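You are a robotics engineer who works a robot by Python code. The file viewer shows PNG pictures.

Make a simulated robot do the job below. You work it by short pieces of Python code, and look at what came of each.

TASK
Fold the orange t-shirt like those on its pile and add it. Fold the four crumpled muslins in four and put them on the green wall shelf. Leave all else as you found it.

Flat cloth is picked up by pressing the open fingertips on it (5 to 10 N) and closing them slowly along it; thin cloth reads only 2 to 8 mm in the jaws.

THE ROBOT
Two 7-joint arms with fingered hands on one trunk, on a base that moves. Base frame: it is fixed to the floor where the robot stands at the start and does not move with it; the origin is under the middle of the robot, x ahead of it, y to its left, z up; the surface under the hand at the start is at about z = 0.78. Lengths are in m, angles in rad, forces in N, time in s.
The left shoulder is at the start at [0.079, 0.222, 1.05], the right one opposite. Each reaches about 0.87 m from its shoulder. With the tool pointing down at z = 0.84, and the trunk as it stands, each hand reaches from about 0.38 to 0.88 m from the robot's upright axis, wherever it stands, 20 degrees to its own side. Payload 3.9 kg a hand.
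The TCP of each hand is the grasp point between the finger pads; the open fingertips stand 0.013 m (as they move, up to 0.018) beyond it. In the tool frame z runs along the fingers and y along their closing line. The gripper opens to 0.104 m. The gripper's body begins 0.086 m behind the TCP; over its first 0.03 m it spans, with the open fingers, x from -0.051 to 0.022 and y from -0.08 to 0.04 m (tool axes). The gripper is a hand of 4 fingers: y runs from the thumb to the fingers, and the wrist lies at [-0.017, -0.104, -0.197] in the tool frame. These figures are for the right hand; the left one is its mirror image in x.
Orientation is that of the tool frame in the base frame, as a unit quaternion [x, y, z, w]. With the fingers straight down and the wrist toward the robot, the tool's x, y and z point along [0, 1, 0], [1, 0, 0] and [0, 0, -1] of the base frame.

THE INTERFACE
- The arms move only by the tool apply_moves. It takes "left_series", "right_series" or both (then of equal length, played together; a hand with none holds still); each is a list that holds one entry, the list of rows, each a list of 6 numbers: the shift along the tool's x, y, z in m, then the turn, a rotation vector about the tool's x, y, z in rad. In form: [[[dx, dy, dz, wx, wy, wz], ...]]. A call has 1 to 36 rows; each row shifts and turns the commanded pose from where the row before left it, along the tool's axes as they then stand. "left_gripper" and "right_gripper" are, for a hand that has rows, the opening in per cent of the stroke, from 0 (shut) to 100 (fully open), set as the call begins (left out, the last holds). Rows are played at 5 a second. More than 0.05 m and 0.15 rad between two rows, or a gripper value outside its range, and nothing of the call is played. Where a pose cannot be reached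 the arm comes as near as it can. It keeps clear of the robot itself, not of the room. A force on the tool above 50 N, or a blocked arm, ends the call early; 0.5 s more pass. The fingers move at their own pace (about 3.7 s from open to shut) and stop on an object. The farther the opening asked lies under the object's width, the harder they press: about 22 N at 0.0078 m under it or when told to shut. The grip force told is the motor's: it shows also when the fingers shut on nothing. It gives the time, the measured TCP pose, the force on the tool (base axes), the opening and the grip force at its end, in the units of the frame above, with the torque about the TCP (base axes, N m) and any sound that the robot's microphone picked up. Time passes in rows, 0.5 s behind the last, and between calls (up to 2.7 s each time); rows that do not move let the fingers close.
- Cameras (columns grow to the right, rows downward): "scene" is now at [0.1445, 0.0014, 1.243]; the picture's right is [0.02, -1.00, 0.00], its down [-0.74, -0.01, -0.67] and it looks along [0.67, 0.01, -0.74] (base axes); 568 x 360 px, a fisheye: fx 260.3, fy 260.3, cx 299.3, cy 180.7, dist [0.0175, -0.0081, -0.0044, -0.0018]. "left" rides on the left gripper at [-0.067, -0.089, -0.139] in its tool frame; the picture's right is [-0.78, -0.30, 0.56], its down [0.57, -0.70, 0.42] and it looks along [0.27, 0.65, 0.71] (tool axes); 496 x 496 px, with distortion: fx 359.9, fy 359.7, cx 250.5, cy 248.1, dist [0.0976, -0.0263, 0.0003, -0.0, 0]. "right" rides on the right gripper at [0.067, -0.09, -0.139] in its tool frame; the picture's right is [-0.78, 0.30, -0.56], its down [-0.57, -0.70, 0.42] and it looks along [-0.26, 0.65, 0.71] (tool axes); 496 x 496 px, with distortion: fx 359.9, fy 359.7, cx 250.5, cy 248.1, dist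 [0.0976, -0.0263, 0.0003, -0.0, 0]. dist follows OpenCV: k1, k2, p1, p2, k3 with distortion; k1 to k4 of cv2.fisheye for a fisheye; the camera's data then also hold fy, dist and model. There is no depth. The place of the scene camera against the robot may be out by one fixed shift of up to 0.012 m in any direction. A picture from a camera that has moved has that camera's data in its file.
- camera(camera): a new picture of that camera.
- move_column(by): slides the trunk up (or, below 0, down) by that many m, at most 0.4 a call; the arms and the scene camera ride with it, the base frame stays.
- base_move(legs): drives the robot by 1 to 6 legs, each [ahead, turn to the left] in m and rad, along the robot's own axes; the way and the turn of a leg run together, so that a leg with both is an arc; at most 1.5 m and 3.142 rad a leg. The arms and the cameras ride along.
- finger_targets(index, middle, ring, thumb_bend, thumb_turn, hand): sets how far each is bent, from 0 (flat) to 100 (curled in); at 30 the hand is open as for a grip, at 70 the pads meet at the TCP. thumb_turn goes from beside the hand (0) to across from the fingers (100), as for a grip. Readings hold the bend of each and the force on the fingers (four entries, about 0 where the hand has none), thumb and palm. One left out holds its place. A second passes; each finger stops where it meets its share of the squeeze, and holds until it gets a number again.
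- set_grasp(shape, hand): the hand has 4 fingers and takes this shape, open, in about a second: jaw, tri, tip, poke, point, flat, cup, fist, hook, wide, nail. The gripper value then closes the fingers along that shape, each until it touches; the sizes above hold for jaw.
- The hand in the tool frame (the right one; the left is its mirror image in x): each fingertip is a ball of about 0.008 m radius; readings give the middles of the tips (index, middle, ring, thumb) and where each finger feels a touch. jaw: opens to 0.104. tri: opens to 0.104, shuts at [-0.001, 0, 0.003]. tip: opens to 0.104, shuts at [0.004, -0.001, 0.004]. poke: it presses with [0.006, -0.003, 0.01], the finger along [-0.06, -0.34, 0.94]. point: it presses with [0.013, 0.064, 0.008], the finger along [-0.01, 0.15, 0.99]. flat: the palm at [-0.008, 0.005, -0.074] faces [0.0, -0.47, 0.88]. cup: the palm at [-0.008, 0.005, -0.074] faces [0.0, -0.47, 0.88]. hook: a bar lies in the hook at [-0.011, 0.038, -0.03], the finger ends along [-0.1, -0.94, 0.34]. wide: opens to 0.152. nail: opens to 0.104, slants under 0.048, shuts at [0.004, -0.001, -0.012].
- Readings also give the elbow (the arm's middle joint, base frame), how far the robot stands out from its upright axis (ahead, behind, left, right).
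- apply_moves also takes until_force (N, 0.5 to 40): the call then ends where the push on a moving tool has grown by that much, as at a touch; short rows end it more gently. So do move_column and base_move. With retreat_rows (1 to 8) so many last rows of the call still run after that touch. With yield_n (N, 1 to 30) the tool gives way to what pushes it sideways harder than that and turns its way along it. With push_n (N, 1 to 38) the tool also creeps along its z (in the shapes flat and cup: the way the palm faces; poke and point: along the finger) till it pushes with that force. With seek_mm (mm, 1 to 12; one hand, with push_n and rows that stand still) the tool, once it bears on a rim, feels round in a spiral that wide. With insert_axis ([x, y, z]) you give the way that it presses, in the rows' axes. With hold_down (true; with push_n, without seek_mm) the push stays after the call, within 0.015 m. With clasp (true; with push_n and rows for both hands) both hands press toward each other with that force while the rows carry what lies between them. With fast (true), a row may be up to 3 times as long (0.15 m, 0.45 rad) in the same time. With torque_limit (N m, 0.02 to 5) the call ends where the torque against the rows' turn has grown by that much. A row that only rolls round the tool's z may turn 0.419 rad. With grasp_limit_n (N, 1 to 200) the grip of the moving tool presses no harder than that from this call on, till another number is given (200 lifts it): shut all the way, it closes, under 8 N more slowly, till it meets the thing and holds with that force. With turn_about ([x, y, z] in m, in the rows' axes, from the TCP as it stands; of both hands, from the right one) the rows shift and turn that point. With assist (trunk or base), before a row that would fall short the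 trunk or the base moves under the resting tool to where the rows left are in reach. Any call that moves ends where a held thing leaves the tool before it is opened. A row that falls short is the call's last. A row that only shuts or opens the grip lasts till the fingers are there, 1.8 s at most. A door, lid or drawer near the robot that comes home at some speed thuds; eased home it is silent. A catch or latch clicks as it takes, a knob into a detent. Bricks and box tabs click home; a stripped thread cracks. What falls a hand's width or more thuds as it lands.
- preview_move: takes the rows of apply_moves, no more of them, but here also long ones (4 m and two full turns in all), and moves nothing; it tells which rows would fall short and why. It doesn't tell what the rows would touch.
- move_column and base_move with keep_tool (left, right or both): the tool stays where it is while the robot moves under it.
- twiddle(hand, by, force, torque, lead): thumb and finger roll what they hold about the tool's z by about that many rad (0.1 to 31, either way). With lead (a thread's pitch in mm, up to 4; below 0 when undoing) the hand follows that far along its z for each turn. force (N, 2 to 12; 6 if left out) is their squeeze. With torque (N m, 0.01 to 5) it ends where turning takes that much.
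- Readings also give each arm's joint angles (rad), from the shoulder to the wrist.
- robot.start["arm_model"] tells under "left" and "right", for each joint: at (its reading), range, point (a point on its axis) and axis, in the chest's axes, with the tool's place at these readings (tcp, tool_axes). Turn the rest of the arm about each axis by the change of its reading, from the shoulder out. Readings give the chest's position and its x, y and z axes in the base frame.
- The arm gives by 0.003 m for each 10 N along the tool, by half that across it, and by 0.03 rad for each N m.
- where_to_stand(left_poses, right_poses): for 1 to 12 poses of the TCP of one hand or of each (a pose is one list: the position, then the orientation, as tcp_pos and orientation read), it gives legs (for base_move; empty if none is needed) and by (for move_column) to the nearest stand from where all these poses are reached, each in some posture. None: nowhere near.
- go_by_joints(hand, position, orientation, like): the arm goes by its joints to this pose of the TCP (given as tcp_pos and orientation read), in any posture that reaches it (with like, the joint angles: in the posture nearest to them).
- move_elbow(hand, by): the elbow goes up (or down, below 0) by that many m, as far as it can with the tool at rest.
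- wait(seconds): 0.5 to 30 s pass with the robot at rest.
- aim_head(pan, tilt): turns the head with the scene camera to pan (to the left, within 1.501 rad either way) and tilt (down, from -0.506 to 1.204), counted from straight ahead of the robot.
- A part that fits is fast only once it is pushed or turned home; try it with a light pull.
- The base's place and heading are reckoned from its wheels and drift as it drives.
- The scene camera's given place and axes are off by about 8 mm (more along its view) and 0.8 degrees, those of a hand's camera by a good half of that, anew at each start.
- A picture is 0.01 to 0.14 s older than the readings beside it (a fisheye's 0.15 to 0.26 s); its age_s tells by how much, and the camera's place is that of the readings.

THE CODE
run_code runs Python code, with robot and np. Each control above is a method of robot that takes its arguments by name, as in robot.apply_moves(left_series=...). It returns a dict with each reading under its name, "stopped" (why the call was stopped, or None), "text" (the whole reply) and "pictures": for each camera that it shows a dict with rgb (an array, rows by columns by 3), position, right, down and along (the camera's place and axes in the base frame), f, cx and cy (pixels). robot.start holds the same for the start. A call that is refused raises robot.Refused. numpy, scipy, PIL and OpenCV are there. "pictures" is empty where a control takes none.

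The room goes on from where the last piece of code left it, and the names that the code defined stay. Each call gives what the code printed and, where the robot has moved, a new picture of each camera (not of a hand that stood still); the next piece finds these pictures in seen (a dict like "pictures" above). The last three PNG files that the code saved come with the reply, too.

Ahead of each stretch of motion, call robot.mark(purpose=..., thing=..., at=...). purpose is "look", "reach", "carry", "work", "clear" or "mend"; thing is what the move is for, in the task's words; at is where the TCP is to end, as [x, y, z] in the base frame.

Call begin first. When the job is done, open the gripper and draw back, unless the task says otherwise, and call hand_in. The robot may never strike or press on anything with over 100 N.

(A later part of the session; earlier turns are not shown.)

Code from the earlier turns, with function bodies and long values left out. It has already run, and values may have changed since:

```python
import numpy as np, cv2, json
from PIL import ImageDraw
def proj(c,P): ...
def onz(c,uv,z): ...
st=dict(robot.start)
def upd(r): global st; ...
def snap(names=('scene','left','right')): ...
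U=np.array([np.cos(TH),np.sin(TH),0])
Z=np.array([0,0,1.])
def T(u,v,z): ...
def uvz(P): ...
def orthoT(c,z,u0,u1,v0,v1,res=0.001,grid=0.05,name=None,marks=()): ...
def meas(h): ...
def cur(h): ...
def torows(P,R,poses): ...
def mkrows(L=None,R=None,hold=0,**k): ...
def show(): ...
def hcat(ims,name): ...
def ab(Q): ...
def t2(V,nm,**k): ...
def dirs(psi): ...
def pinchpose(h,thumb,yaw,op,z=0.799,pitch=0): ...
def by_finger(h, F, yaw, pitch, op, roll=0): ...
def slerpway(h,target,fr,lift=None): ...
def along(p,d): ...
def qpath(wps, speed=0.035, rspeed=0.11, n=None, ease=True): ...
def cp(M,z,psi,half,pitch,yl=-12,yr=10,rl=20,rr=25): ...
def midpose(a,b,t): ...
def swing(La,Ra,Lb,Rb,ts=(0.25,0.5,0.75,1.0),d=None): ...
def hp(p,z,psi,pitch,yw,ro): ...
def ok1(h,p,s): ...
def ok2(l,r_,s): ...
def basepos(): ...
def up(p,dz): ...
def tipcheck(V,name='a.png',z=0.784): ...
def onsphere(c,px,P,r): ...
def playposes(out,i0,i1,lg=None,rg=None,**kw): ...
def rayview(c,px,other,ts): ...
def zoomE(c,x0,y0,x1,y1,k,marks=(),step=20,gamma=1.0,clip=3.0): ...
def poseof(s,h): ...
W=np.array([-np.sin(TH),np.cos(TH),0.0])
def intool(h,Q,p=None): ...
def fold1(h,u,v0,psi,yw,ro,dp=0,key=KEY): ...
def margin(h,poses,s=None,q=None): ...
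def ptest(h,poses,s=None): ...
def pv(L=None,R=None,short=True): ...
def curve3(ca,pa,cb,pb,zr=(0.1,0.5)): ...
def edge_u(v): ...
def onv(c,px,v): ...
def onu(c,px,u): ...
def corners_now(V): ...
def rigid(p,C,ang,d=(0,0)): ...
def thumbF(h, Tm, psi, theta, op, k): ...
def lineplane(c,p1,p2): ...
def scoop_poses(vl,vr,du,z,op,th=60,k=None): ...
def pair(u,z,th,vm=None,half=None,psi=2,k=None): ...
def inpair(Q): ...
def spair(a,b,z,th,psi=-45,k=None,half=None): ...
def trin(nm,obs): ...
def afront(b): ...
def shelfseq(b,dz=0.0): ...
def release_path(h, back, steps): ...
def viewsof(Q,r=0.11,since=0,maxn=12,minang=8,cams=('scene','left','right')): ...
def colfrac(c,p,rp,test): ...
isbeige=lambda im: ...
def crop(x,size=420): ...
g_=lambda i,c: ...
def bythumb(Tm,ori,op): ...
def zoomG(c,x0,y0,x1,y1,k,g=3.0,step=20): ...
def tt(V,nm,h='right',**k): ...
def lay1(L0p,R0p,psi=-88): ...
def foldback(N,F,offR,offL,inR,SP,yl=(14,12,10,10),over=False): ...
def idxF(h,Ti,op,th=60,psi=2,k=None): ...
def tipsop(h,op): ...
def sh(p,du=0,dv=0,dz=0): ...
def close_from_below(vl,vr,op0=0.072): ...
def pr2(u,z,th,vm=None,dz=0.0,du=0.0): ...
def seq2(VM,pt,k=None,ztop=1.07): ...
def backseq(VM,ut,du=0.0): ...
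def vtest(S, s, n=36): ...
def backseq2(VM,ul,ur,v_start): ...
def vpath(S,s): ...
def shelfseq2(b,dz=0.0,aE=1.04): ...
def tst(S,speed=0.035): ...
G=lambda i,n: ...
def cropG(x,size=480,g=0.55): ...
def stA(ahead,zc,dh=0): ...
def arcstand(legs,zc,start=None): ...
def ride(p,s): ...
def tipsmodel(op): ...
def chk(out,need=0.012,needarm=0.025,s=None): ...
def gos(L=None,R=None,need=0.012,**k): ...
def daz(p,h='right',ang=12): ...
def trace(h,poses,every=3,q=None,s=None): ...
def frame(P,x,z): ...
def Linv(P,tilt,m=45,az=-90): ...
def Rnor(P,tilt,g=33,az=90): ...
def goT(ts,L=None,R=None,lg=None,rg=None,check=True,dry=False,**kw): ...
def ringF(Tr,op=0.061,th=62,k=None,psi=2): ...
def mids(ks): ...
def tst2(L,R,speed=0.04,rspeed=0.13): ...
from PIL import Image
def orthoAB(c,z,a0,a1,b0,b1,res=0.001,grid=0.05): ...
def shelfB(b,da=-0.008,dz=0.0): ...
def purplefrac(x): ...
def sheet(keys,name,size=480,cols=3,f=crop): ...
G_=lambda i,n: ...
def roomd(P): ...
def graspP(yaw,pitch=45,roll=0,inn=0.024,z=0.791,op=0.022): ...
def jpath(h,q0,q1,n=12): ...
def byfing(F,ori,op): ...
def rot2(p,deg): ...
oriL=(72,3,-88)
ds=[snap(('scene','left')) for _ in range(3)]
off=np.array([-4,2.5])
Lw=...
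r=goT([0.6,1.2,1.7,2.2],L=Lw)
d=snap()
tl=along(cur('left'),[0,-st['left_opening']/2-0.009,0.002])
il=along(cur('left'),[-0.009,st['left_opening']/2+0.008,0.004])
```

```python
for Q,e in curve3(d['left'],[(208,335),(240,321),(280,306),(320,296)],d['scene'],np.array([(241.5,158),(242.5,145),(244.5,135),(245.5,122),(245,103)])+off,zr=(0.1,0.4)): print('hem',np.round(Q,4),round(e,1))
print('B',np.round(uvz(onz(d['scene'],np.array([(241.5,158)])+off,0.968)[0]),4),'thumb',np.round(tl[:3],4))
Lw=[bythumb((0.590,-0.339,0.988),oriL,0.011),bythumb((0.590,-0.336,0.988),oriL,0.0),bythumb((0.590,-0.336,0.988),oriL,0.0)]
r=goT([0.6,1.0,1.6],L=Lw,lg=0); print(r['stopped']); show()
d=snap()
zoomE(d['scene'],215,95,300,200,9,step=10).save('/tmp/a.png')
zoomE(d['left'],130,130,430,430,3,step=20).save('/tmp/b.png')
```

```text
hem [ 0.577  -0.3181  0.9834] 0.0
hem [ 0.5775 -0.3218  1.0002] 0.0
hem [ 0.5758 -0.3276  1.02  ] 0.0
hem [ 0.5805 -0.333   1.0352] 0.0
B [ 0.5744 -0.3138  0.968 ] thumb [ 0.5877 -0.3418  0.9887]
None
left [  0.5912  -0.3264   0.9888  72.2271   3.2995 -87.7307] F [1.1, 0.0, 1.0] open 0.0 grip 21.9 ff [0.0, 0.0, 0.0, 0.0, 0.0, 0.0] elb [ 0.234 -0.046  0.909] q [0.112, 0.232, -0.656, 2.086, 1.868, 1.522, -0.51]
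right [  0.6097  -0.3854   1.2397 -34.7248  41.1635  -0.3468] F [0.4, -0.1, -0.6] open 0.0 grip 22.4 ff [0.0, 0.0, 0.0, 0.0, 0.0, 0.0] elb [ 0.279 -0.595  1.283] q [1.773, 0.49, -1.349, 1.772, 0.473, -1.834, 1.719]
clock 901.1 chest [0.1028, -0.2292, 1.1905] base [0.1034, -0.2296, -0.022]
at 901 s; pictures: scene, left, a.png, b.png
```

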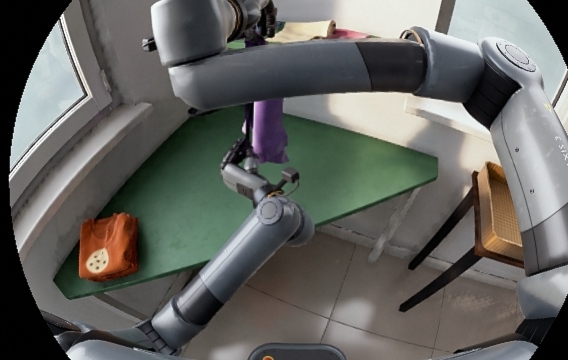

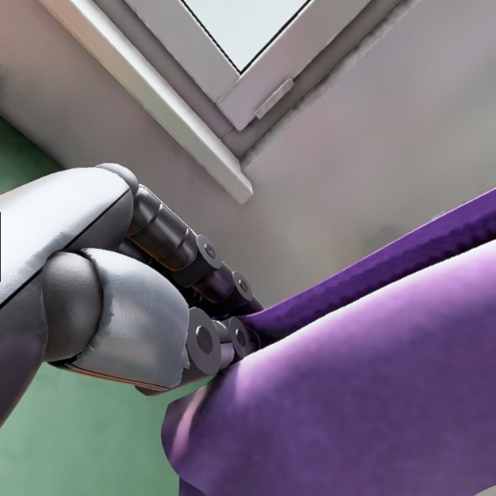

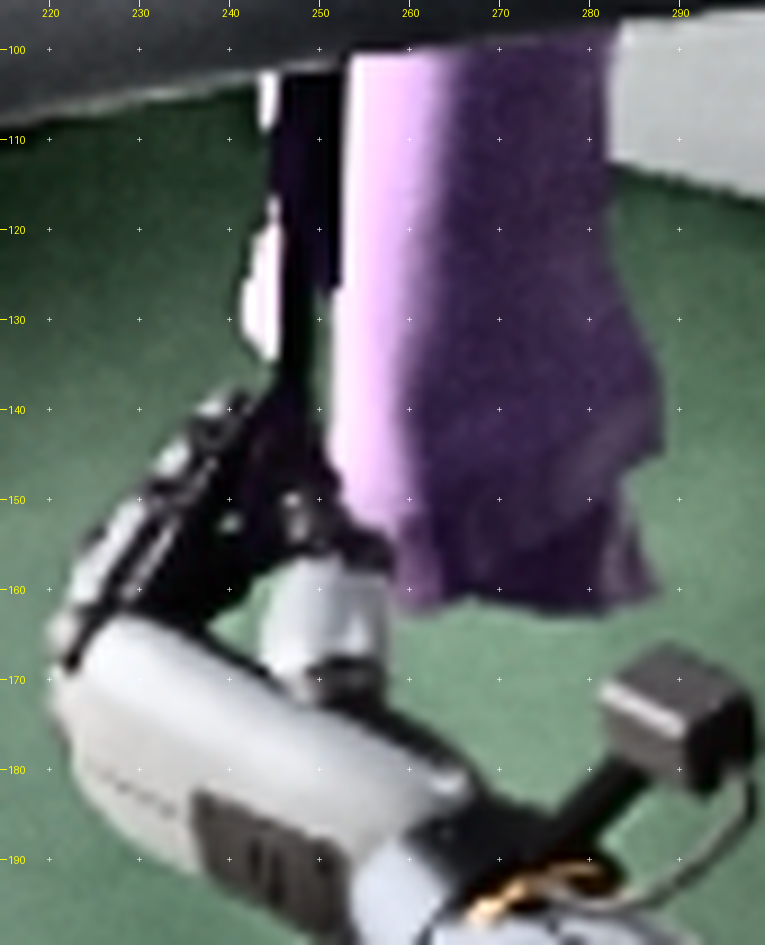

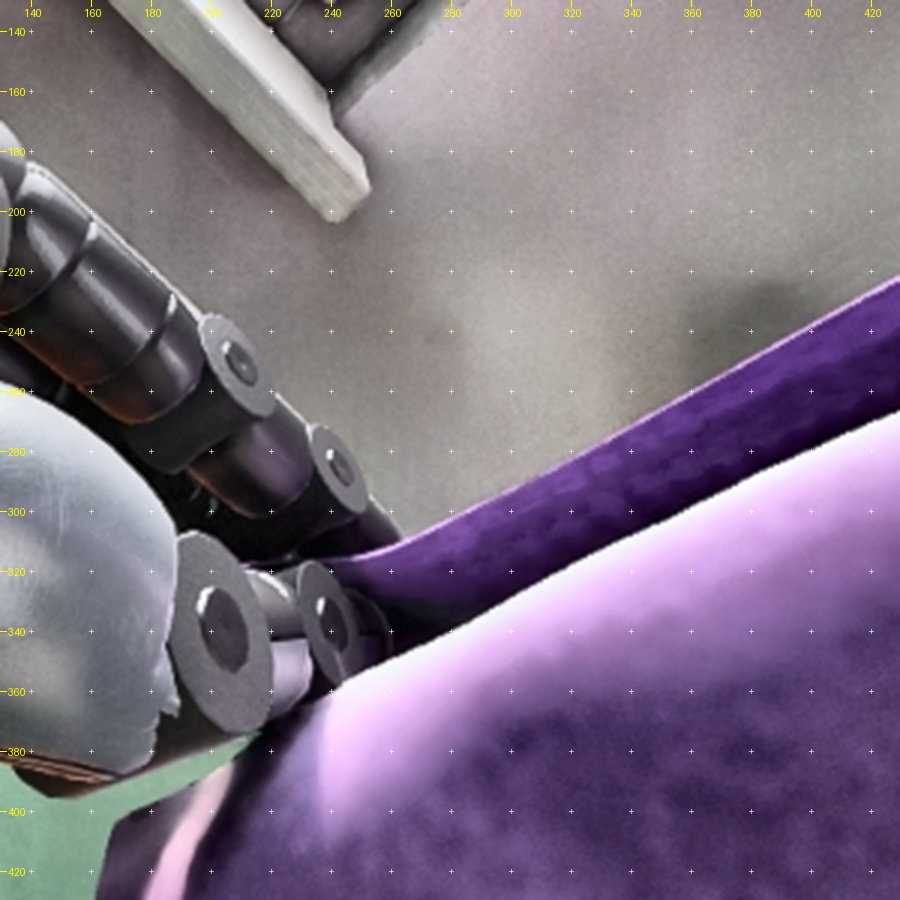

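```python
SP=0.256
def spread(M,e,psi,oL,oR):
    f,n=dirs(psi); dv=np.r_[np.cos(np.radians(e))*n,-np.sin(np.radians(e))]*SP/2; M=np.array(M)
    return list(M+dv)+list(oL),list(M-dv)+list(oR)
R0p=np.array([0.436,-0.33]); f88,n88=dirs(-88); L0p=R0p+SP*n88
K=[spread((0.60,-0.35,1.125),62,-12,(32,10,-66),(-37,41,8)),spread((0.59,-0.34,1.135),28,-30,(-15,24,-32),(-43,43,26)),
   spread((0.575,-0.33,1.115),6,-60,hp((0,0),0,-60,35,6,-5)[3:],hp((0,0),0,-60,35,15,48)[3:]),(hp(L0p,1.09,-88,35,6,0),hp(R0p,1.09,-88,35,15,55))]
for k in K: print(np.round(k[0],3),np.round(k[1],3))
Lw=[k[0] for k in K]; Rw=[k[1] for k in K]
print(tst2(Lw,Rw,speed=0.035,rspeed=0.12)); a,out=mkrows(Lw,Rw,speed=0.035,rspeed=0.12); print(chk(out))
print(np.round([np.linalg.norm(l[:3]-r_[:3]) for l,r_ in zip(out['left'],out['right'])],3))
trace('right',out['right'],every=5); trace('left',out['left'],every=5)
```

```text
[  0.612  -0.291   1.012  32.     10.    -66.   ] [  0.588  -0.409   1.238 -37.     41.      8.   ]
[  0.647  -0.242   1.075 -15.     24.    -32.   ] [  0.533  -0.438   1.195 -43.     43.     26.   ]
[  0.685  -0.266   1.102 -52.762  34.262  -9.117] [  0.465  -0.394   1.128 -45.73   45.364  38.727]
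[  0.692  -0.321   1.09  -80.688  34.781  -4.186] [  0.436  -0.33    1.09  -75.5    46.694  46.763]
(['left hand would fall short: row 7, 8, 9, 10, 11, 12, 13, 14, 15, 16, 17 (row 7: joint 5 at its end (1 is at the shoulder); short by 0.005 m and 0.07 r'], 25)
[]
[0.258 0.258 0.258 0.257 0.256 0.256 0.256 0.256 0.256 0.256 0.257 0.258 0.259 0.259 0.256 0.251 0.246 0.245 0.249 0.254 0.258 0.257 0.255 0.255 0.256]
   0 [0.61, -0.39, 1.24, -34.79, 41.1, -0.06] [ 1.77  0.5  -1.35  1.78  0.47 -1.83  1.72] 0.0
   5 [0.59, -0.4, 1.24, -36.29, 40.92, 5.68] [ 1.71  0.6  -1.32  1.92  0.43 -1.81  1.77] 0.0
   10 [0.57, -0.43, 1.23, -39.58, 41.72, 15.56] [ 1.59  0.77 -1.3   2.13  0.32 -1.76  1.88] 0.0
   15 [0.52, -0.43, 1.19, -43.61, 43.38, 28.51] [ 1.43  0.9  -1.37  2.34  0.06 -1.71  2.07] 0.0
   20 [0.46, -0.39, 1.12, -47.32, 45.53, 39.27] [ 1.3   0.76 -1.62  2.44 -0.33 -1.89  2.25] 0.0
   24 [0.44, -0.33, 1.09, -75.5, 46.69, 46.76] [ 0.62  0.04 -1.34  1.91 -1.16 -2.    1.71] 0.0
   0 [0.59, -0.32, 0.99, 69.83, 3.58, -86.5] [ 0.1   0.26 -0.64  2.12  1.92  1.49 -0.54] 0.0
   5 [0.61, -0.3, 1.0, 39.95, 7.53, -71.12] [ 0.    0.69 -0.28  2.36  2.79  1.1  -0.93] 0.0
   10 [0.63, -0.26, 1.04, 11.14, 17.47, -50.45] [ 2.2   1.52 -2.56  2.33  2.85  0.79  0.05] 0.028
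   15 [0.65, -0.24, 1.08, -20.58, 25.85, -28.38] [ 2.37  1.66 -2.56  2.12  2.85  0.16 -0.45] 0.025
   20 [0.69, -0.27, 1.1, -57.99, 34.57, -7.58] [ 1.64  1.65 -1.65  1.87  2.82 -0.29 -0.92] 0.0
   24 [0.69, -0.32, 1.09, -80.69, 34.78, -4.19] [ 1.34  1.38 -1.27  1.52  2.85 -0.71 -1.17] 0.0
at 902 s; pictures: scene
```

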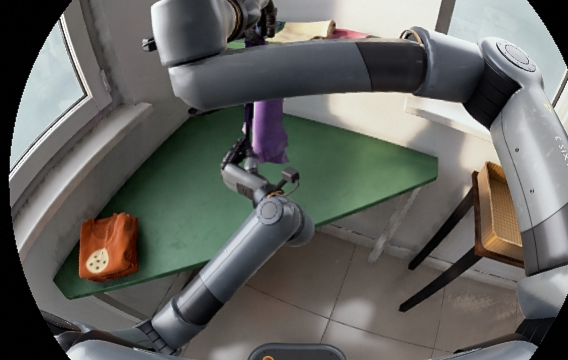

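```python
fin=(hp(L0p,1.09,-88,35,6,0),hp(R0p,1.09,-88,35,15,55))
cands={'a':[(68,-15,(22,12,-88)),(42,-35,(-22,22,-65)),(14,-62,(-56,33,-28))],
       'b':[(70,-15,(15,15,-92)),(45,-38,(-30,25,-70)),(16,-64,(-62,34,-30))],
       'c':[(65,-15,(25,20,-85)),(38,-35,(-20,32,-55)),(12,-62,(-55,38,-22))]}
for nm,cc in cands.items():
    K=[spread((0.60,-0.35,1.125),*cc[0],(-37,41,6)),spread((0.592,-0.34,1.135),*cc[1],(-45,43,22)),spread((0.578,-0.33,1.12),*cc[2],(-55,45,38)),fin]
    Lw=[k[0] for k in K]; Rw=[k[1] for k in K]
    print(nm,tst2(Lw,Rw,speed=0.035,rspeed=0.12)); a,out=mkrows(Lw,Rw,speed=0.035,rspeed=0.12); print(chk(out))
    print(np.round([np.linalg.norm(l[:3]-r_[:3]) for l,r_ in zip(out['left'],out['right'])],3).tolist())
    print(margin('left',out['left']),margin('right',out['right']))
```

```text
a (['every row is in reach'], 25)
[]
[0.259, 0.26, 0.26, 0.26, 0.259, 0.258, 0.257, 0.256, 0.256, 0.256, 0.256, 0.257, 0.259, 0.259, 0.256, 0.251, 0.246, 0.243, 0.245, 0.25, 0.258, 0.258, 0.254, 0.254, 0.256]
(np.float64(0.0), np.float64(0.23), np.float64(0.098)) (np.float64(0.079), np.float64(0.01), np.float64(0.194))
b (['every row is in reach'], 26)
[]
[0.259, 0.26, 0.26, 0.26, 0.26, 0.259, 0.258, 0.257, 0.256, 0.256, 0.255, 0.255, 0.256, 0.257, 0.258, 0.257, 0.253, 0.248, 0.245, 0.245, 0.25, 0.257, 0.258, 0.254, 0.254, 0.256]
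(np.float64(0.0), np.float64(0.25), np.float64(0.078)) (np.float64(0.079), np.float64(0.01), np.float64(0.197))
c (['every row is in reach'], 24)
[]
[0.259, 0.259, 0.259, 0.258, 0.258, 0.257, 0.256, 0.256, 0.256, 0.257, 0.257, 0.259, 0.26, 0.26, 0.256, 0.25, 0.245, 0.244, 0.249, 0.257, 0.259, 0.255, 0.255, 0.256]
(np.float64(0.0), np.float64(0.23), np.float64(0.098)) (np.float64(0.079), np.float64(0.01), np.float64(0.189))
at 902 s; pictures: scene
```

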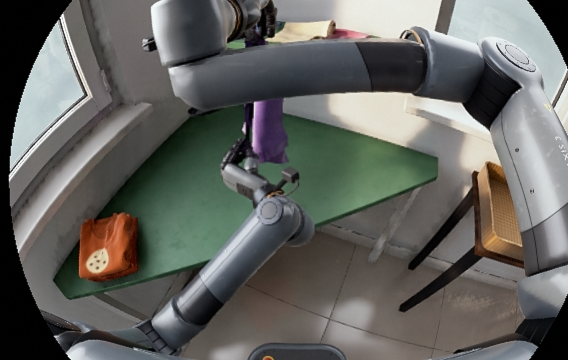

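```python
cc=cands['a']
K=[spread((0.60,-0.35,1.125),*cc[0],(-37,41,6)),spread((0.592,-0.34,1.135),*cc[1],(-45,43,22)),spread((0.578,-0.33,1.12),*cc[2],(-55,45,38)),fin]
a,out=mkrows([k[0] for k in K],[k[1] for k in K],speed=0.03,rspeed=0.10)
Lo,Ro=np.array(out['left']),np.array(out['right']); n_=len(Lo)
want=np.interp(np.arange(n_),[0,4,n_-4,n_-1],[0.2575,0.251,0.251,0.254])
M_=(Lo[:,:3]+Ro[:,:3])/2; dv=Lo[:,:3]-Ro[:,:3]; dv/=np.linalg.norm(dv,axis=1)[:,None]
Lo[:,:3]=M_+dv*want[:,None]/2; Ro[:,:3]=M_-dv*want[:,None]/2
a={'left_series':[torows(*meas('left'),Lo)],'right_series':[torows(*meas('right'),Ro)]}
t=robot.preview_move(**a)['text']; print(n_,t[:150])
robot.mark(purpose='work',thing='purple muslin',at=list(T(*Ro[-1][:3])))
if 'fall short' not in t:
    r=upd(robot.apply_moves(**a)); print(r['stopped']); show(); d=snap()
```

```text
30 every row is in reach
left fingertips at the last pose, as now bent (base frame): [[0.757, -0.068, 1.09], [0.772, -0.058, 1.088], [0.786, -0.045, 1.08
None
left [  0.6884  -0.3214   1.0902 -81.0621  34.7463  -4.4869] F [-6.3, -2.3, 0.9] open 0.0 grip 21.7 ff [0.0, 0.0, 0.0, 0.1, 0.1, 0.1] elb [0.408 0.074 1.11 ] q [0.7, 1.049, -0.312, 1.627, 2.018, -0.96, -0.698]
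right [  0.4391  -0.3298   1.0899 -75.6851  46.4368  46.9709] F [7.8, 2.3, -0.2] open 0.0 grip 22.1 ff [0.1, 0.0, 0.0, 0.0, 0.0, 0.1] elb [ 0.14  -0.494  0.934] q [0.463, -0.017, -1.276, 1.888, -1.3, -1.85, 1.663]
clock 909.1 chest [0.1029, -0.2291, 1.1907] base [0.1034, -0.2296, -0.022]
at 909 s; pictures: scene, right, left
```

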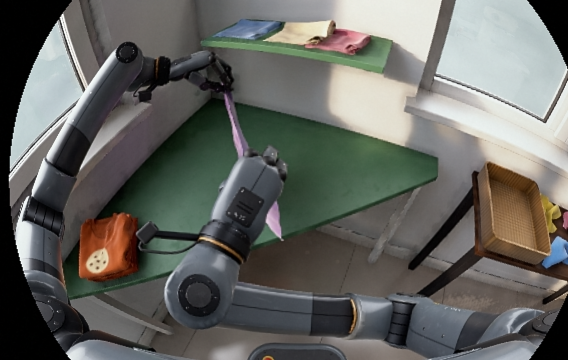

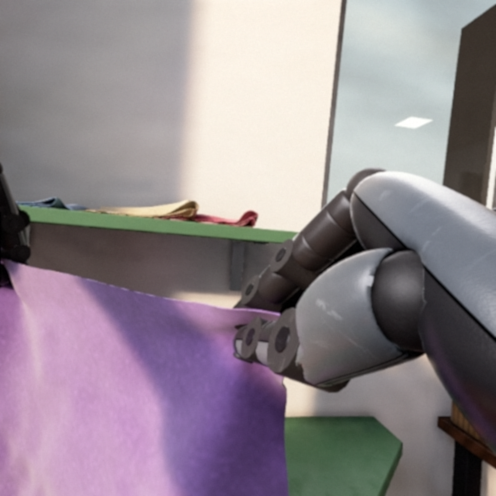

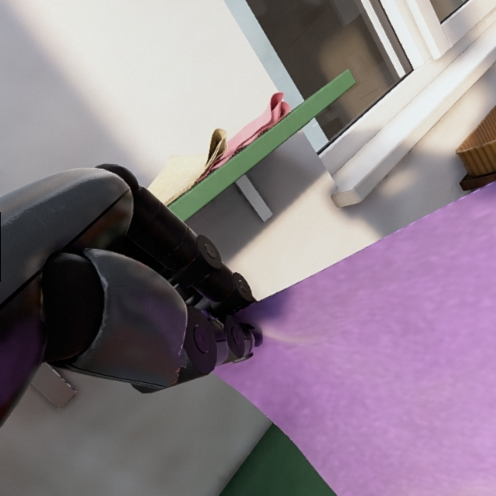

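```python
d=snap()
zoomE(d['scene'],200,70,320,260,4.5,step=10).save('/tmp/a.png')
def orthoV(c,v,u0,u1,z0,z1,res=0.0005,grid=0.02):
    us=np.arange(u1,u0,-res); zs=np.arange(z1,z0,-res); Zz,Uu=np.meshgrid(zs,us,indexing='ij')
    uv=proj(c,Uu[...,None]*U+v*W+Zz[...,None]*Z).astype(np.float32)
    I=Image.fromarray(cv2.remap(c['rgb'],uv[...,0],uv[...,1],cv2.INTER_CUBIC)); d_=ImageDraw.Draw(I,'RGBA')
    for x in np.arange(np.ceil(z0/grid)*grid,z1,grid):
        r=(z1-x)/res; d_.line([(0,r),(len(us),r)],fill=(255,255,255,55)); d_.text((2,r-10),'%.2f'%x,fill=(255,255,0,255))
    for y in np.arange(np.ceil(u0/grid)*grid,u1,grid):
        r=(u1-y)/res; d_.line([(r,0),(r,len(zs))],fill=(255,255,255,55)); d_.text((r+2,2),'%.2f'%y,fill=(255,255,0,255))
    return I
hcat([orthoV(d['left'],-0.325,0.39,0.74,0.9,1.14),orthoV(d['right'],-0.328,0.39,0.74,0.9,1.14)],'/tmp/b.png')
```

```text
at 911 s; pictures: a.png, b.png
```

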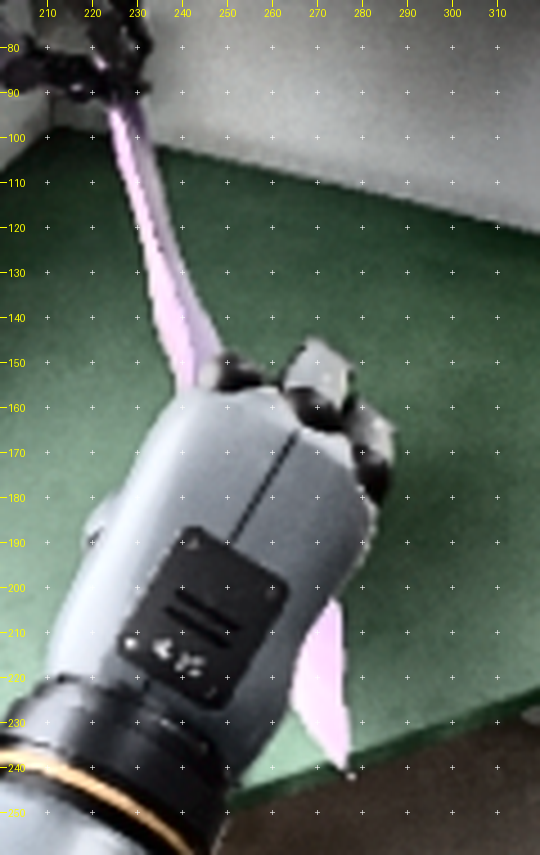

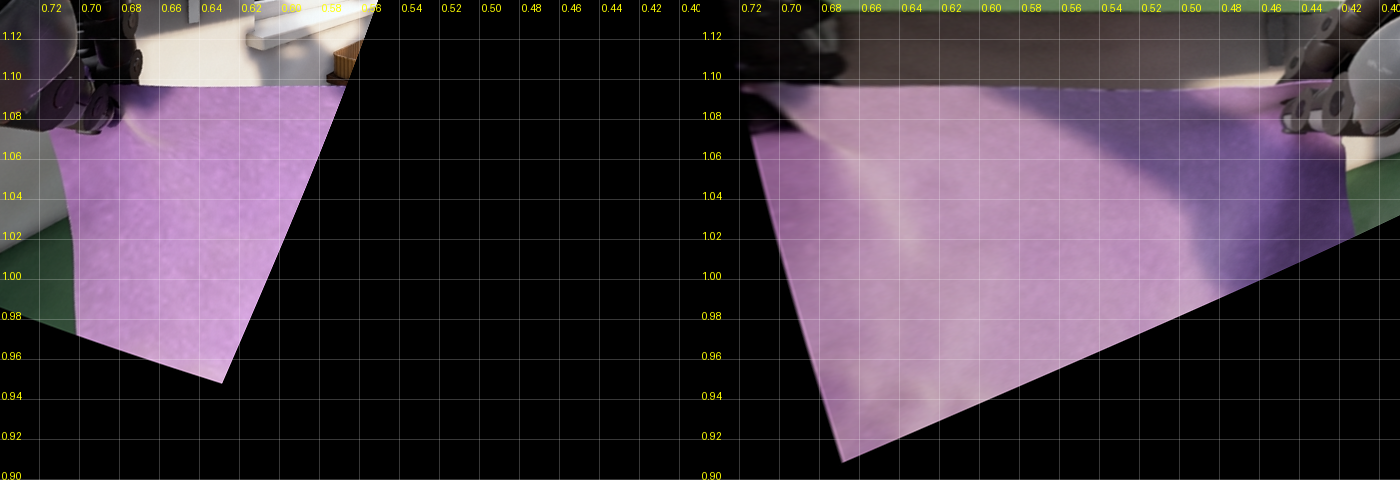

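```python
print('bottom near corner',np.round(uvz(onz(d['scene'],np.array([[277,241.]]),0.806)[0]),3))
SP=0.246
R0p=np.array([0.446,-0.33]); L0p=R0p+SP*n88
KL=[(0.012,1.052,35,6,15,55),(0.12,0.96,37,10,20,52),(0.23,0.882,40,16,24,50)]
Lw=[hp(L0p+f88*d_,z,-88,p,yl,2) for d_,z,p,yl,yw,ro in KL]; Rw=[hp(R0p+f88*d_,z,-88,p,yw,ro) for d_,z,p,yl,yw,ro in KL]
print(tst2(Lw,Rw,speed=0.022))
r=gos(L=Lw,R=Rw,speed=0.022); print(r['stopped']); show(); d=snap()
orthoT(d['scene'],0.785,0.38,0.80,-0.66,-0.24,res=0.0005,grid=0.02,name='/tmp/o.png')
```

```text
bottom near corner [ 0.436 -0.354  0.806]
(['every row is in reach'], 17)
None
left [  0.7028  -0.552    0.8818 -67.9535  38.9215 -10.2891] F [-4.0, -1.4, 0.6] open 0.0 grip 22.6 ff [0.0, 0.1, 0.0, 0.1, 0.0, 0.1] elb [ 0.411 -0.122  1.033] q [0.857, 0.335, -0.565, 0.981, 1.775, -0.546, -0.969]
right [  0.4542  -0.5596   0.8825 -60.4591  55.9016  29.3353] F [5.3, 1.5, -0.1] open 0.0 grip 21.8 ff [0.1, 0.1, 0.0, 0.1, 0.0, 0.0] elb [ 0.01  -0.665  0.963] q [0.227, 0.707, -1.148, 1.796, -1.23, -1.429, 2.196]
clock 914.7 chest [0.1029, -0.2294, 1.1904] base [0.1034, -0.2296, -0.022]
at 915 s; pictures: scene, right, left, o.png
```

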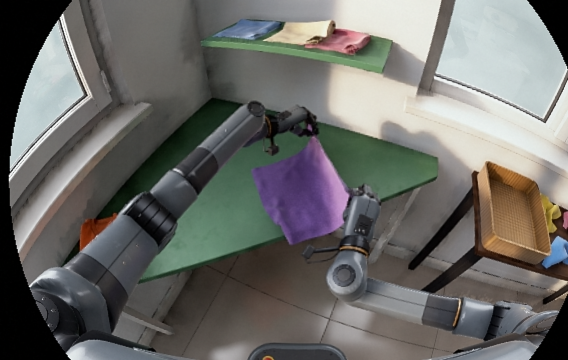

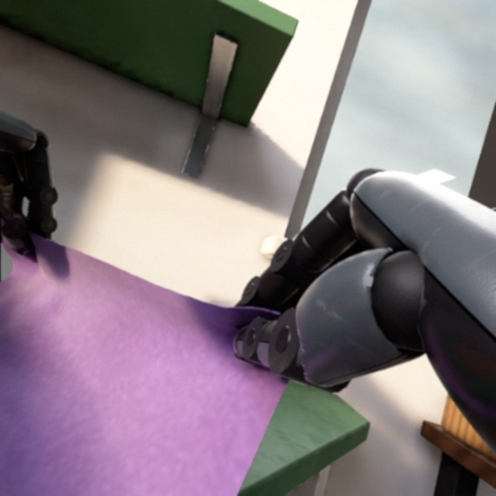

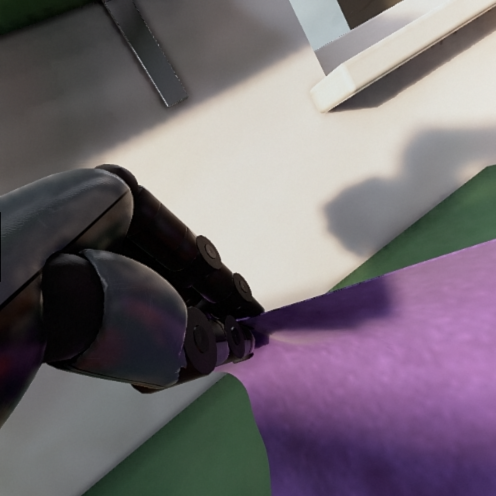

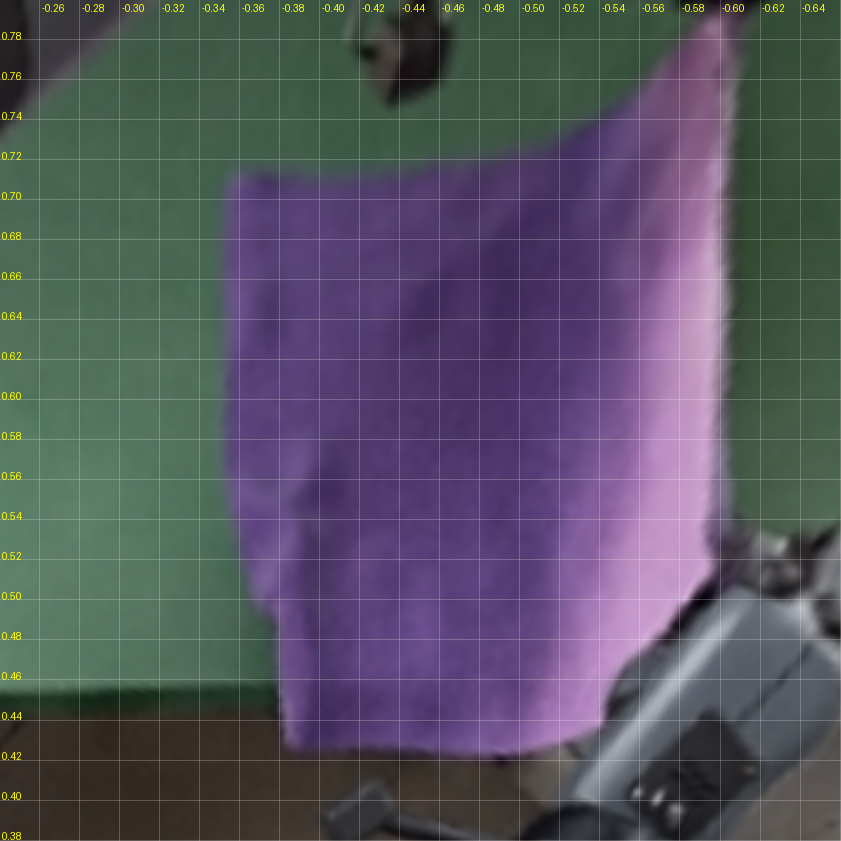

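```python
d=snap()
zoomE(d['scene'],245,160,325,255,10,step=10).save('/tmp/a.png')
zoomG(d['scene'],260,195,320,255,14,g=0.6,step=10).save('/tmp/b.png')
```

```text
at 915 s; pictures: a.png, b.png
```

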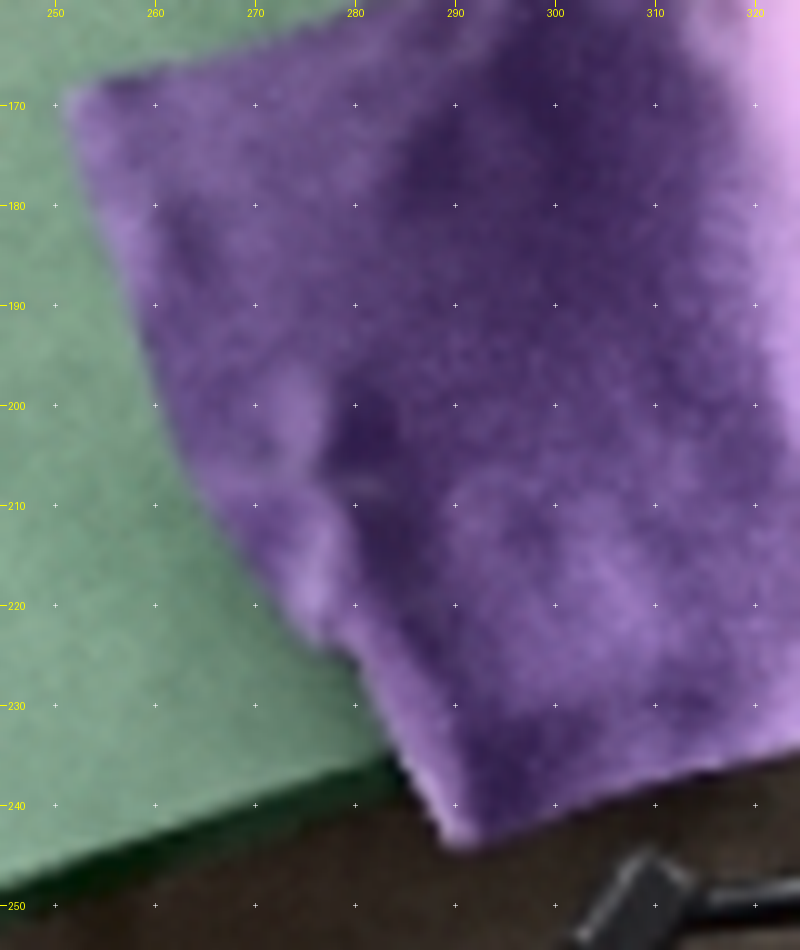

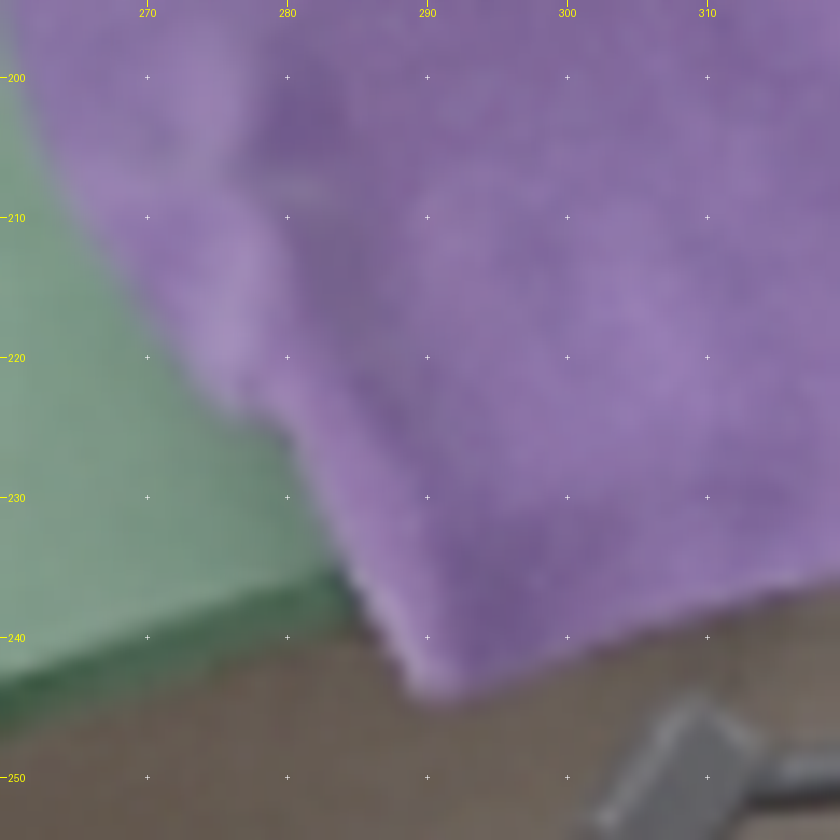

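```python
SP=0.2435
R0p=np.array([0.445,-0.33]); L0p=R0p+SP*n88
KL=[(0.255,0.895,40,17,25,50),(0.285,0.895,40,18,26,50)]
Lw=[hp(L0p+f88*d_,z,-88,p,yl,2) for d_,z,p,yl,yw,ro in KL]; Rw=[hp(R0p+f88*d_,z,-88,p,yw,ro) for d_,z,p,yl,yw,ro in KL]
print(tst2(Lw,Rw,speed=0.012))
robot.mark(purpose='mend',thing='purple muslin',at=list(T(*Rw[-1][:3])))
r=gos(L=Lw,R=Rw,speed=0.012); print(r['stopped']); show(); d=snap()
orthoT(d['scene'],0.785,0.38,0.80,-0.70,-0.28,res=0.0005,grid=0.02,name='/tmp/o.png')
```

```text
(['every row is in reach'], 7)
None
left [  0.7     -0.6062   0.8959 -64.3446  38.3505 -13.254 ] F [-1.8, -0.6, 0.6] open 0.0 grip 21.8 ff [0.0, 0.1, 0.1, 0.1, 0.0, 0.1] elb [ 0.414 -0.172  1.057] q [0.995, 0.215, -0.597, 0.796, 1.775, -0.49, -0.927]
right [  0.4543  -0.6145   0.895  -57.3502  56.6385  26.7791] F [3.2, 0.8, -0.1] open 0.0 grip 21.8 ff [0.0, 0.1, 0.0, 0.1, 0.0, 0.1] elb [-0.005 -0.7    0.994] q [0.23, 0.874, -1.093, 1.855, -1.166, -1.344, 2.246]
clock 916.6 chest [0.1025, -0.2289, 1.1897] base [0.1034, -0.2296, -0.022]
at 917 s; pictures: scene, right, left, o.png
```

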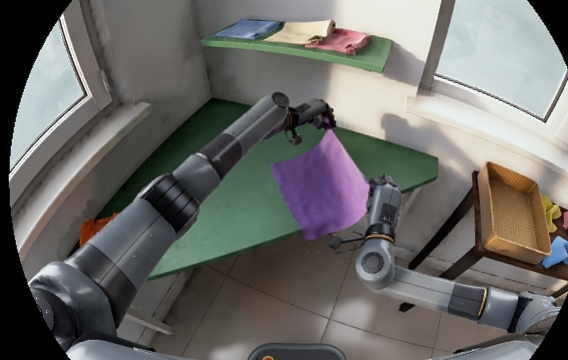

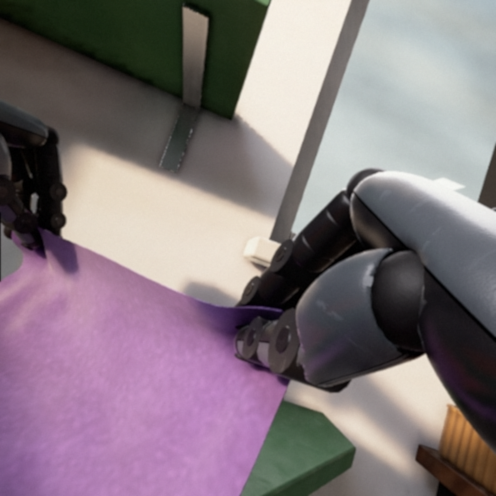

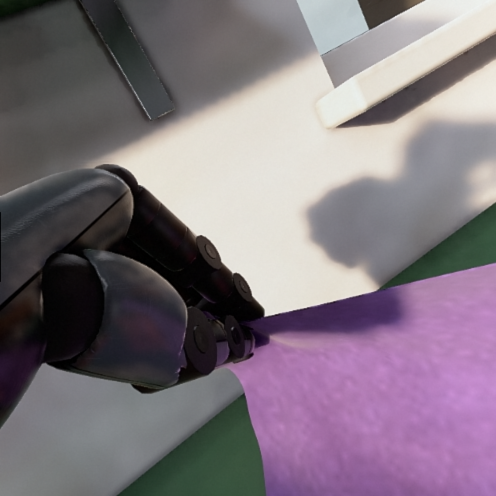

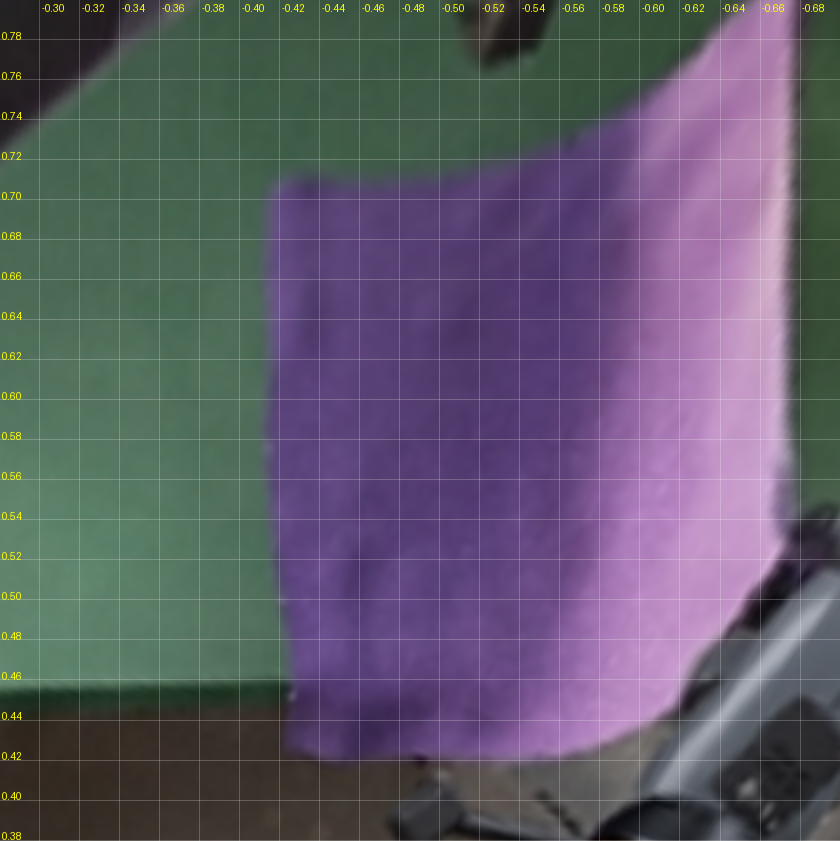

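```python
d=snap()
hcat([zoomE(d['scene'],265,155,345,250,8,step=10),zoomG(d['scene'],280,195,340,250,13,g=0.6,step=10)],'/tmp/a.png')
orthoT(d['scene'],0.785,0.40,0.74,-0.60,-0.36,res=0.0004,grid=0.02,name='/tmp/o.png')
```

```text
at 917 s; pictures: a.png, o.png
```

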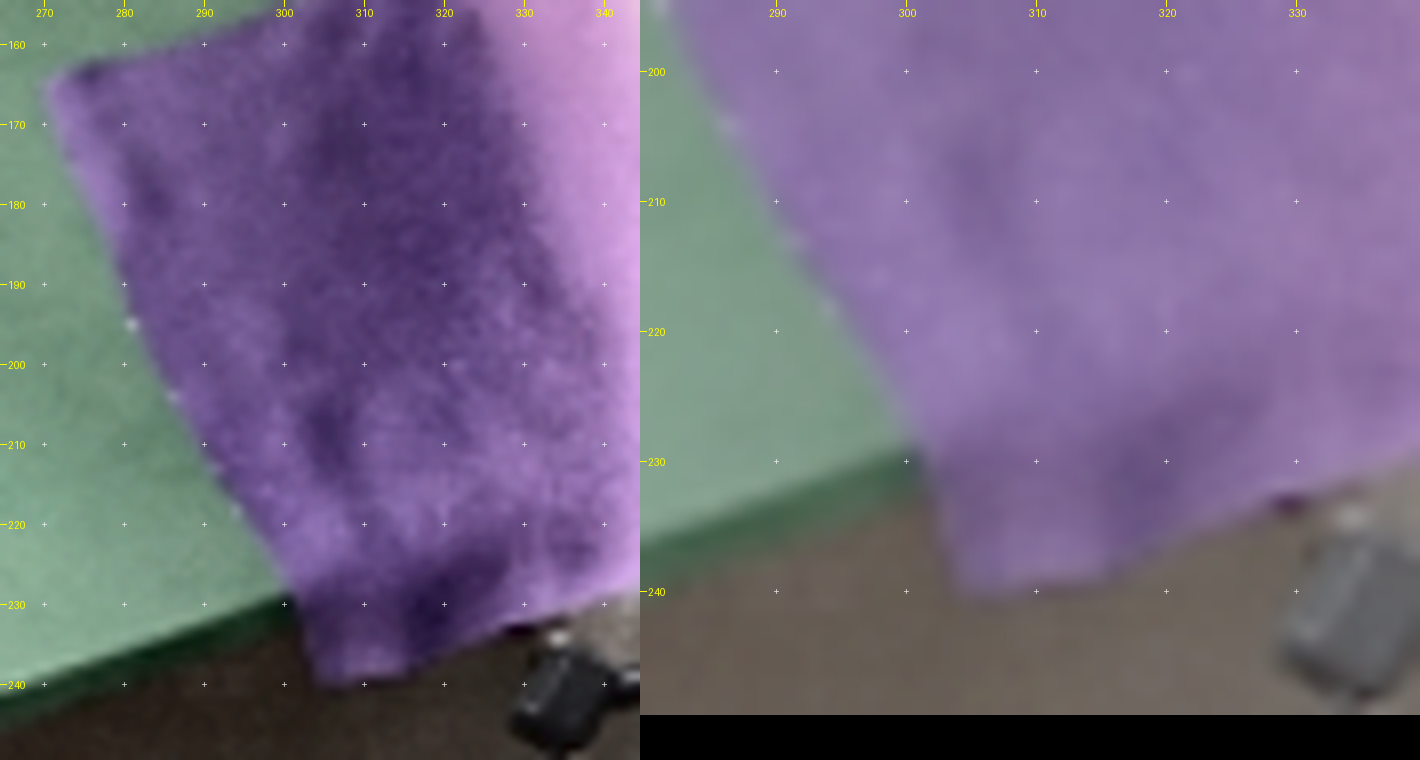

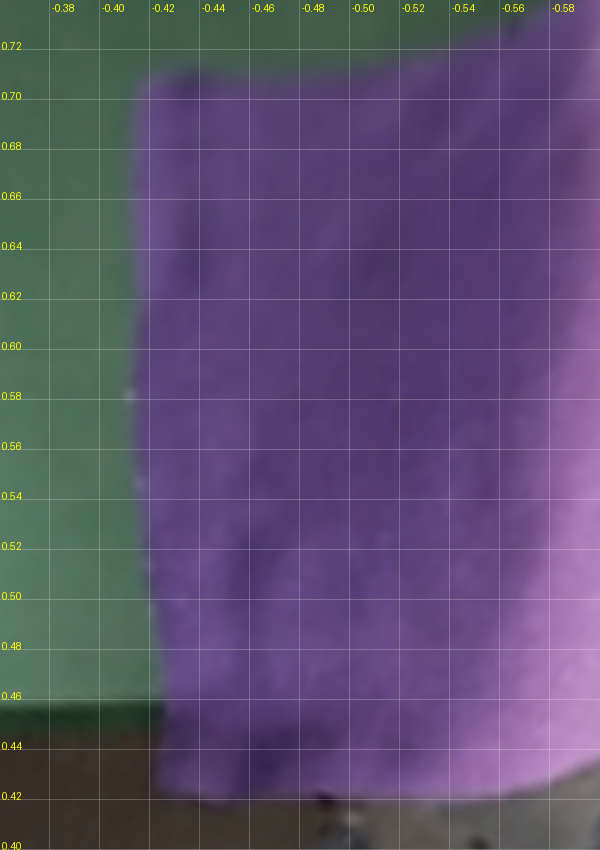

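```python
zoomE(d['scene'],260,110,350,180,10,step=10).save('/tmp/a.png')
zoomE(d['left'],180,290,330,496,4,step=10).save('/tmp/b.png')
def orthoU(c,u,v0,v1,z0,z1,res=0.0004,grid=0.02):
    vs=np.arange(v1,v0,-res); zs=np.arange(z1,z0,-res); Zz,Vv=np.meshgrid(zs,vs,indexing='ij')
    uv=proj(c,u*U+Vv[...,None]*W+Zz[...,None]*Z).astype(np.float32)
    I=Image.fromarray(cv2.remap(c['rgb'],uv[...,0],uv[...,1],cv2.INTER_CUBIC)); d_=ImageDraw.Draw(I,'RGBA')
    for x in np.arange(np.ceil(z0/grid)*grid,z1,grid):
        r=(z1-x)/res; d_.line([(0,r),(len(vs),r)],fill=(255,255,255,55)); d_.text((2,r-10),'%.2f'%x,fill=(255,255,0,255))
    for y in np.arange(np.ceil(v0/grid)*grid,v1,grid):
        r=(v1-y)/res; d_.line([(r,0),(r,len(zs))],fill=(255,255,255,55)); d_.text((r+2,2),'%.2f'%y,fill=(255,255,0,255))
    return I
orthoU(d['scene'],0.713,-0.68,-0.38,0.75,0.94).save('/tmp/c.png')
```

```text
at 917 s; pictures: a.png, b.png, c.png
```

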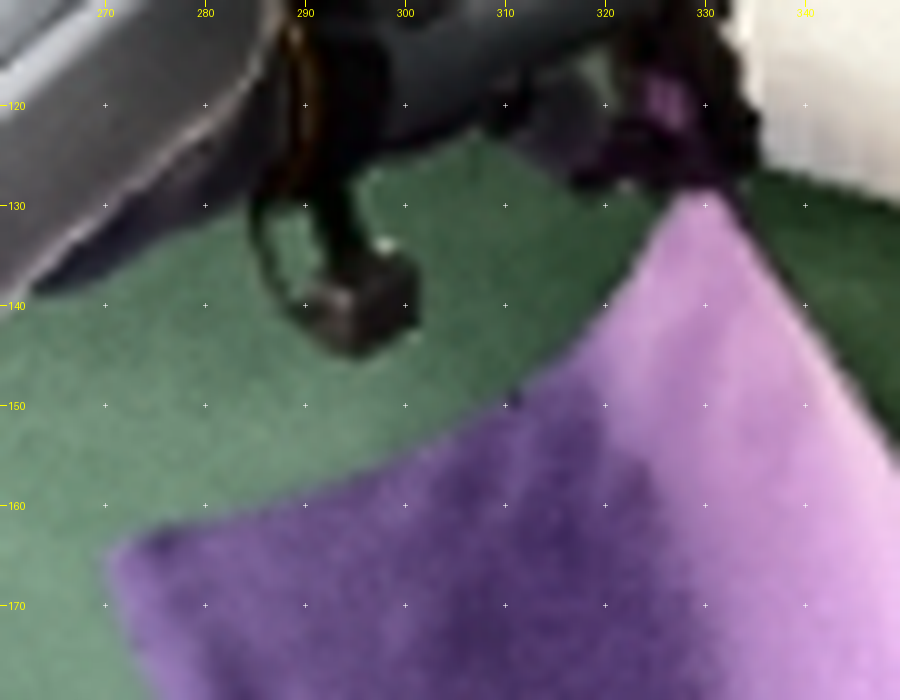

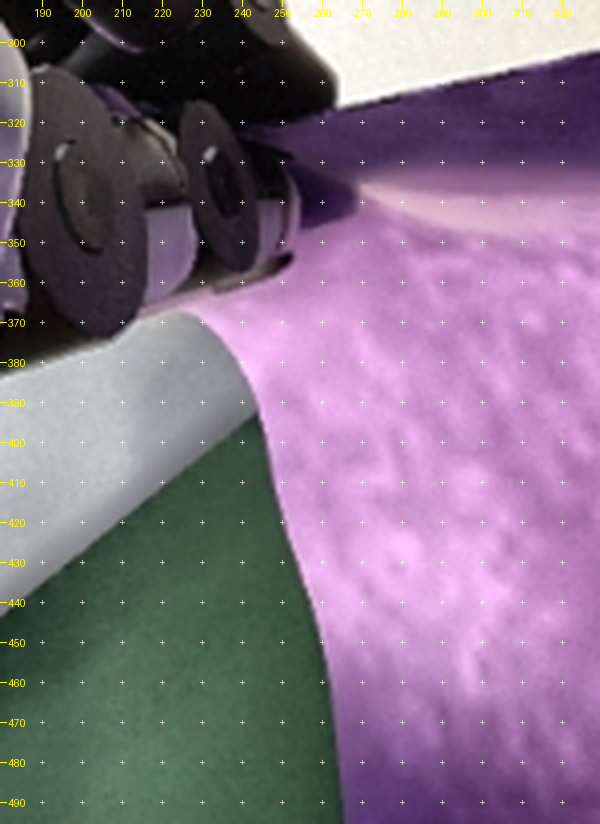

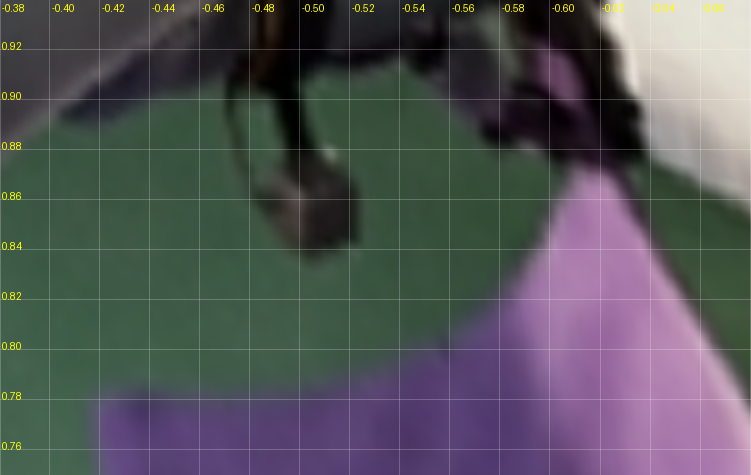

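```python
Ls,Rs,f_,n_=foldback((0.421,-0.422),(0.710,-0.413),0.016,0.016,0.024,0.2435)
print(np.round(Ls,3),np.round(Rs,3))
print(tst2(Ls,Rs,speed=0.02))
robot.mark(purpose='work',thing='purple muslin',at=list(T(*Rs[-1][:3])))
r=gos(L=Ls[:3],R=Rs[:3],speed=0.02,need=0.005); print(r['stopped']); show(); d=snap()
a_=orthoT(d['left'],0.784,0.56,0.76,-0.52,-0.36,res=0.0003,grid=0.02)
b_=orthoT(d['right'],0.784,0.40,0.60,-0.52,-0.36,res=0.0003,grid=0.02)
hcat([a_,b_],'/tmp/c.png')
orthoT(d['scene'],0.785,0.38,0.80,-0.70,-0.28,res=0.0005,grid=0.02,name='/tmp/o.png')
```

```text
[[  0.693  -0.56    0.895 -70.443  36.682 -10.703]
 [  0.691  -0.505   0.868 -72.904  37.028  -9.226]
 [  0.69   -0.46    0.828 -75.217  38.299  -8.004]
 [  0.689  -0.438   0.809 -75.217  38.299  -8.004]
 [  0.689  -0.43    0.804 -75.217  38.299  -8.004]] [[  0.45   -0.567   0.895 -62.714  50.886  26.036]
 [  0.448  -0.512   0.868 -62.714  50.886  26.036]
 [  0.446  -0.467   0.828 -63.226  49.98   26.7  ]
 [  0.446  -0.445   0.809 -63.712  49.07   27.34 ]
 [  0.445  -0.437   0.804 -63.712  49.07   27.34 ]]
(['every row is in reach'], 13)
None
left [  0.6899  -0.459    0.8282 -74.5137  38.2362  -8.4555] F [-0.8, -0.3, 0.5] open 0.0 grip 21.7 ff [0.1, 0.0, 0.1, 0.1, 0.0, 0.1] elb [ 0.396 -0.066  1.007] q [0.684, 0.454, -0.469, 1.051, 1.92, -0.747, -1.22]
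right [  0.4461  -0.4685   0.8279 -63.1625  49.7903  26.1378] F [1.7, -0.2, -0.2] open 0.0 grip 22.3 ff [0.1, 0.0, 0.1, 0.0, 0.0, 0.0] elb [ 0.038 -0.586  0.92 ] q [0.213, 0.387, -1.255, 1.588, -1.232, -1.597, 2.142]
clock 919.2 chest [0.1027, -0.229, 1.1901] base [0.1034, -0.2296, -0.022]
at 919 s; pictures: scene, right, left, c.png, o.png
```

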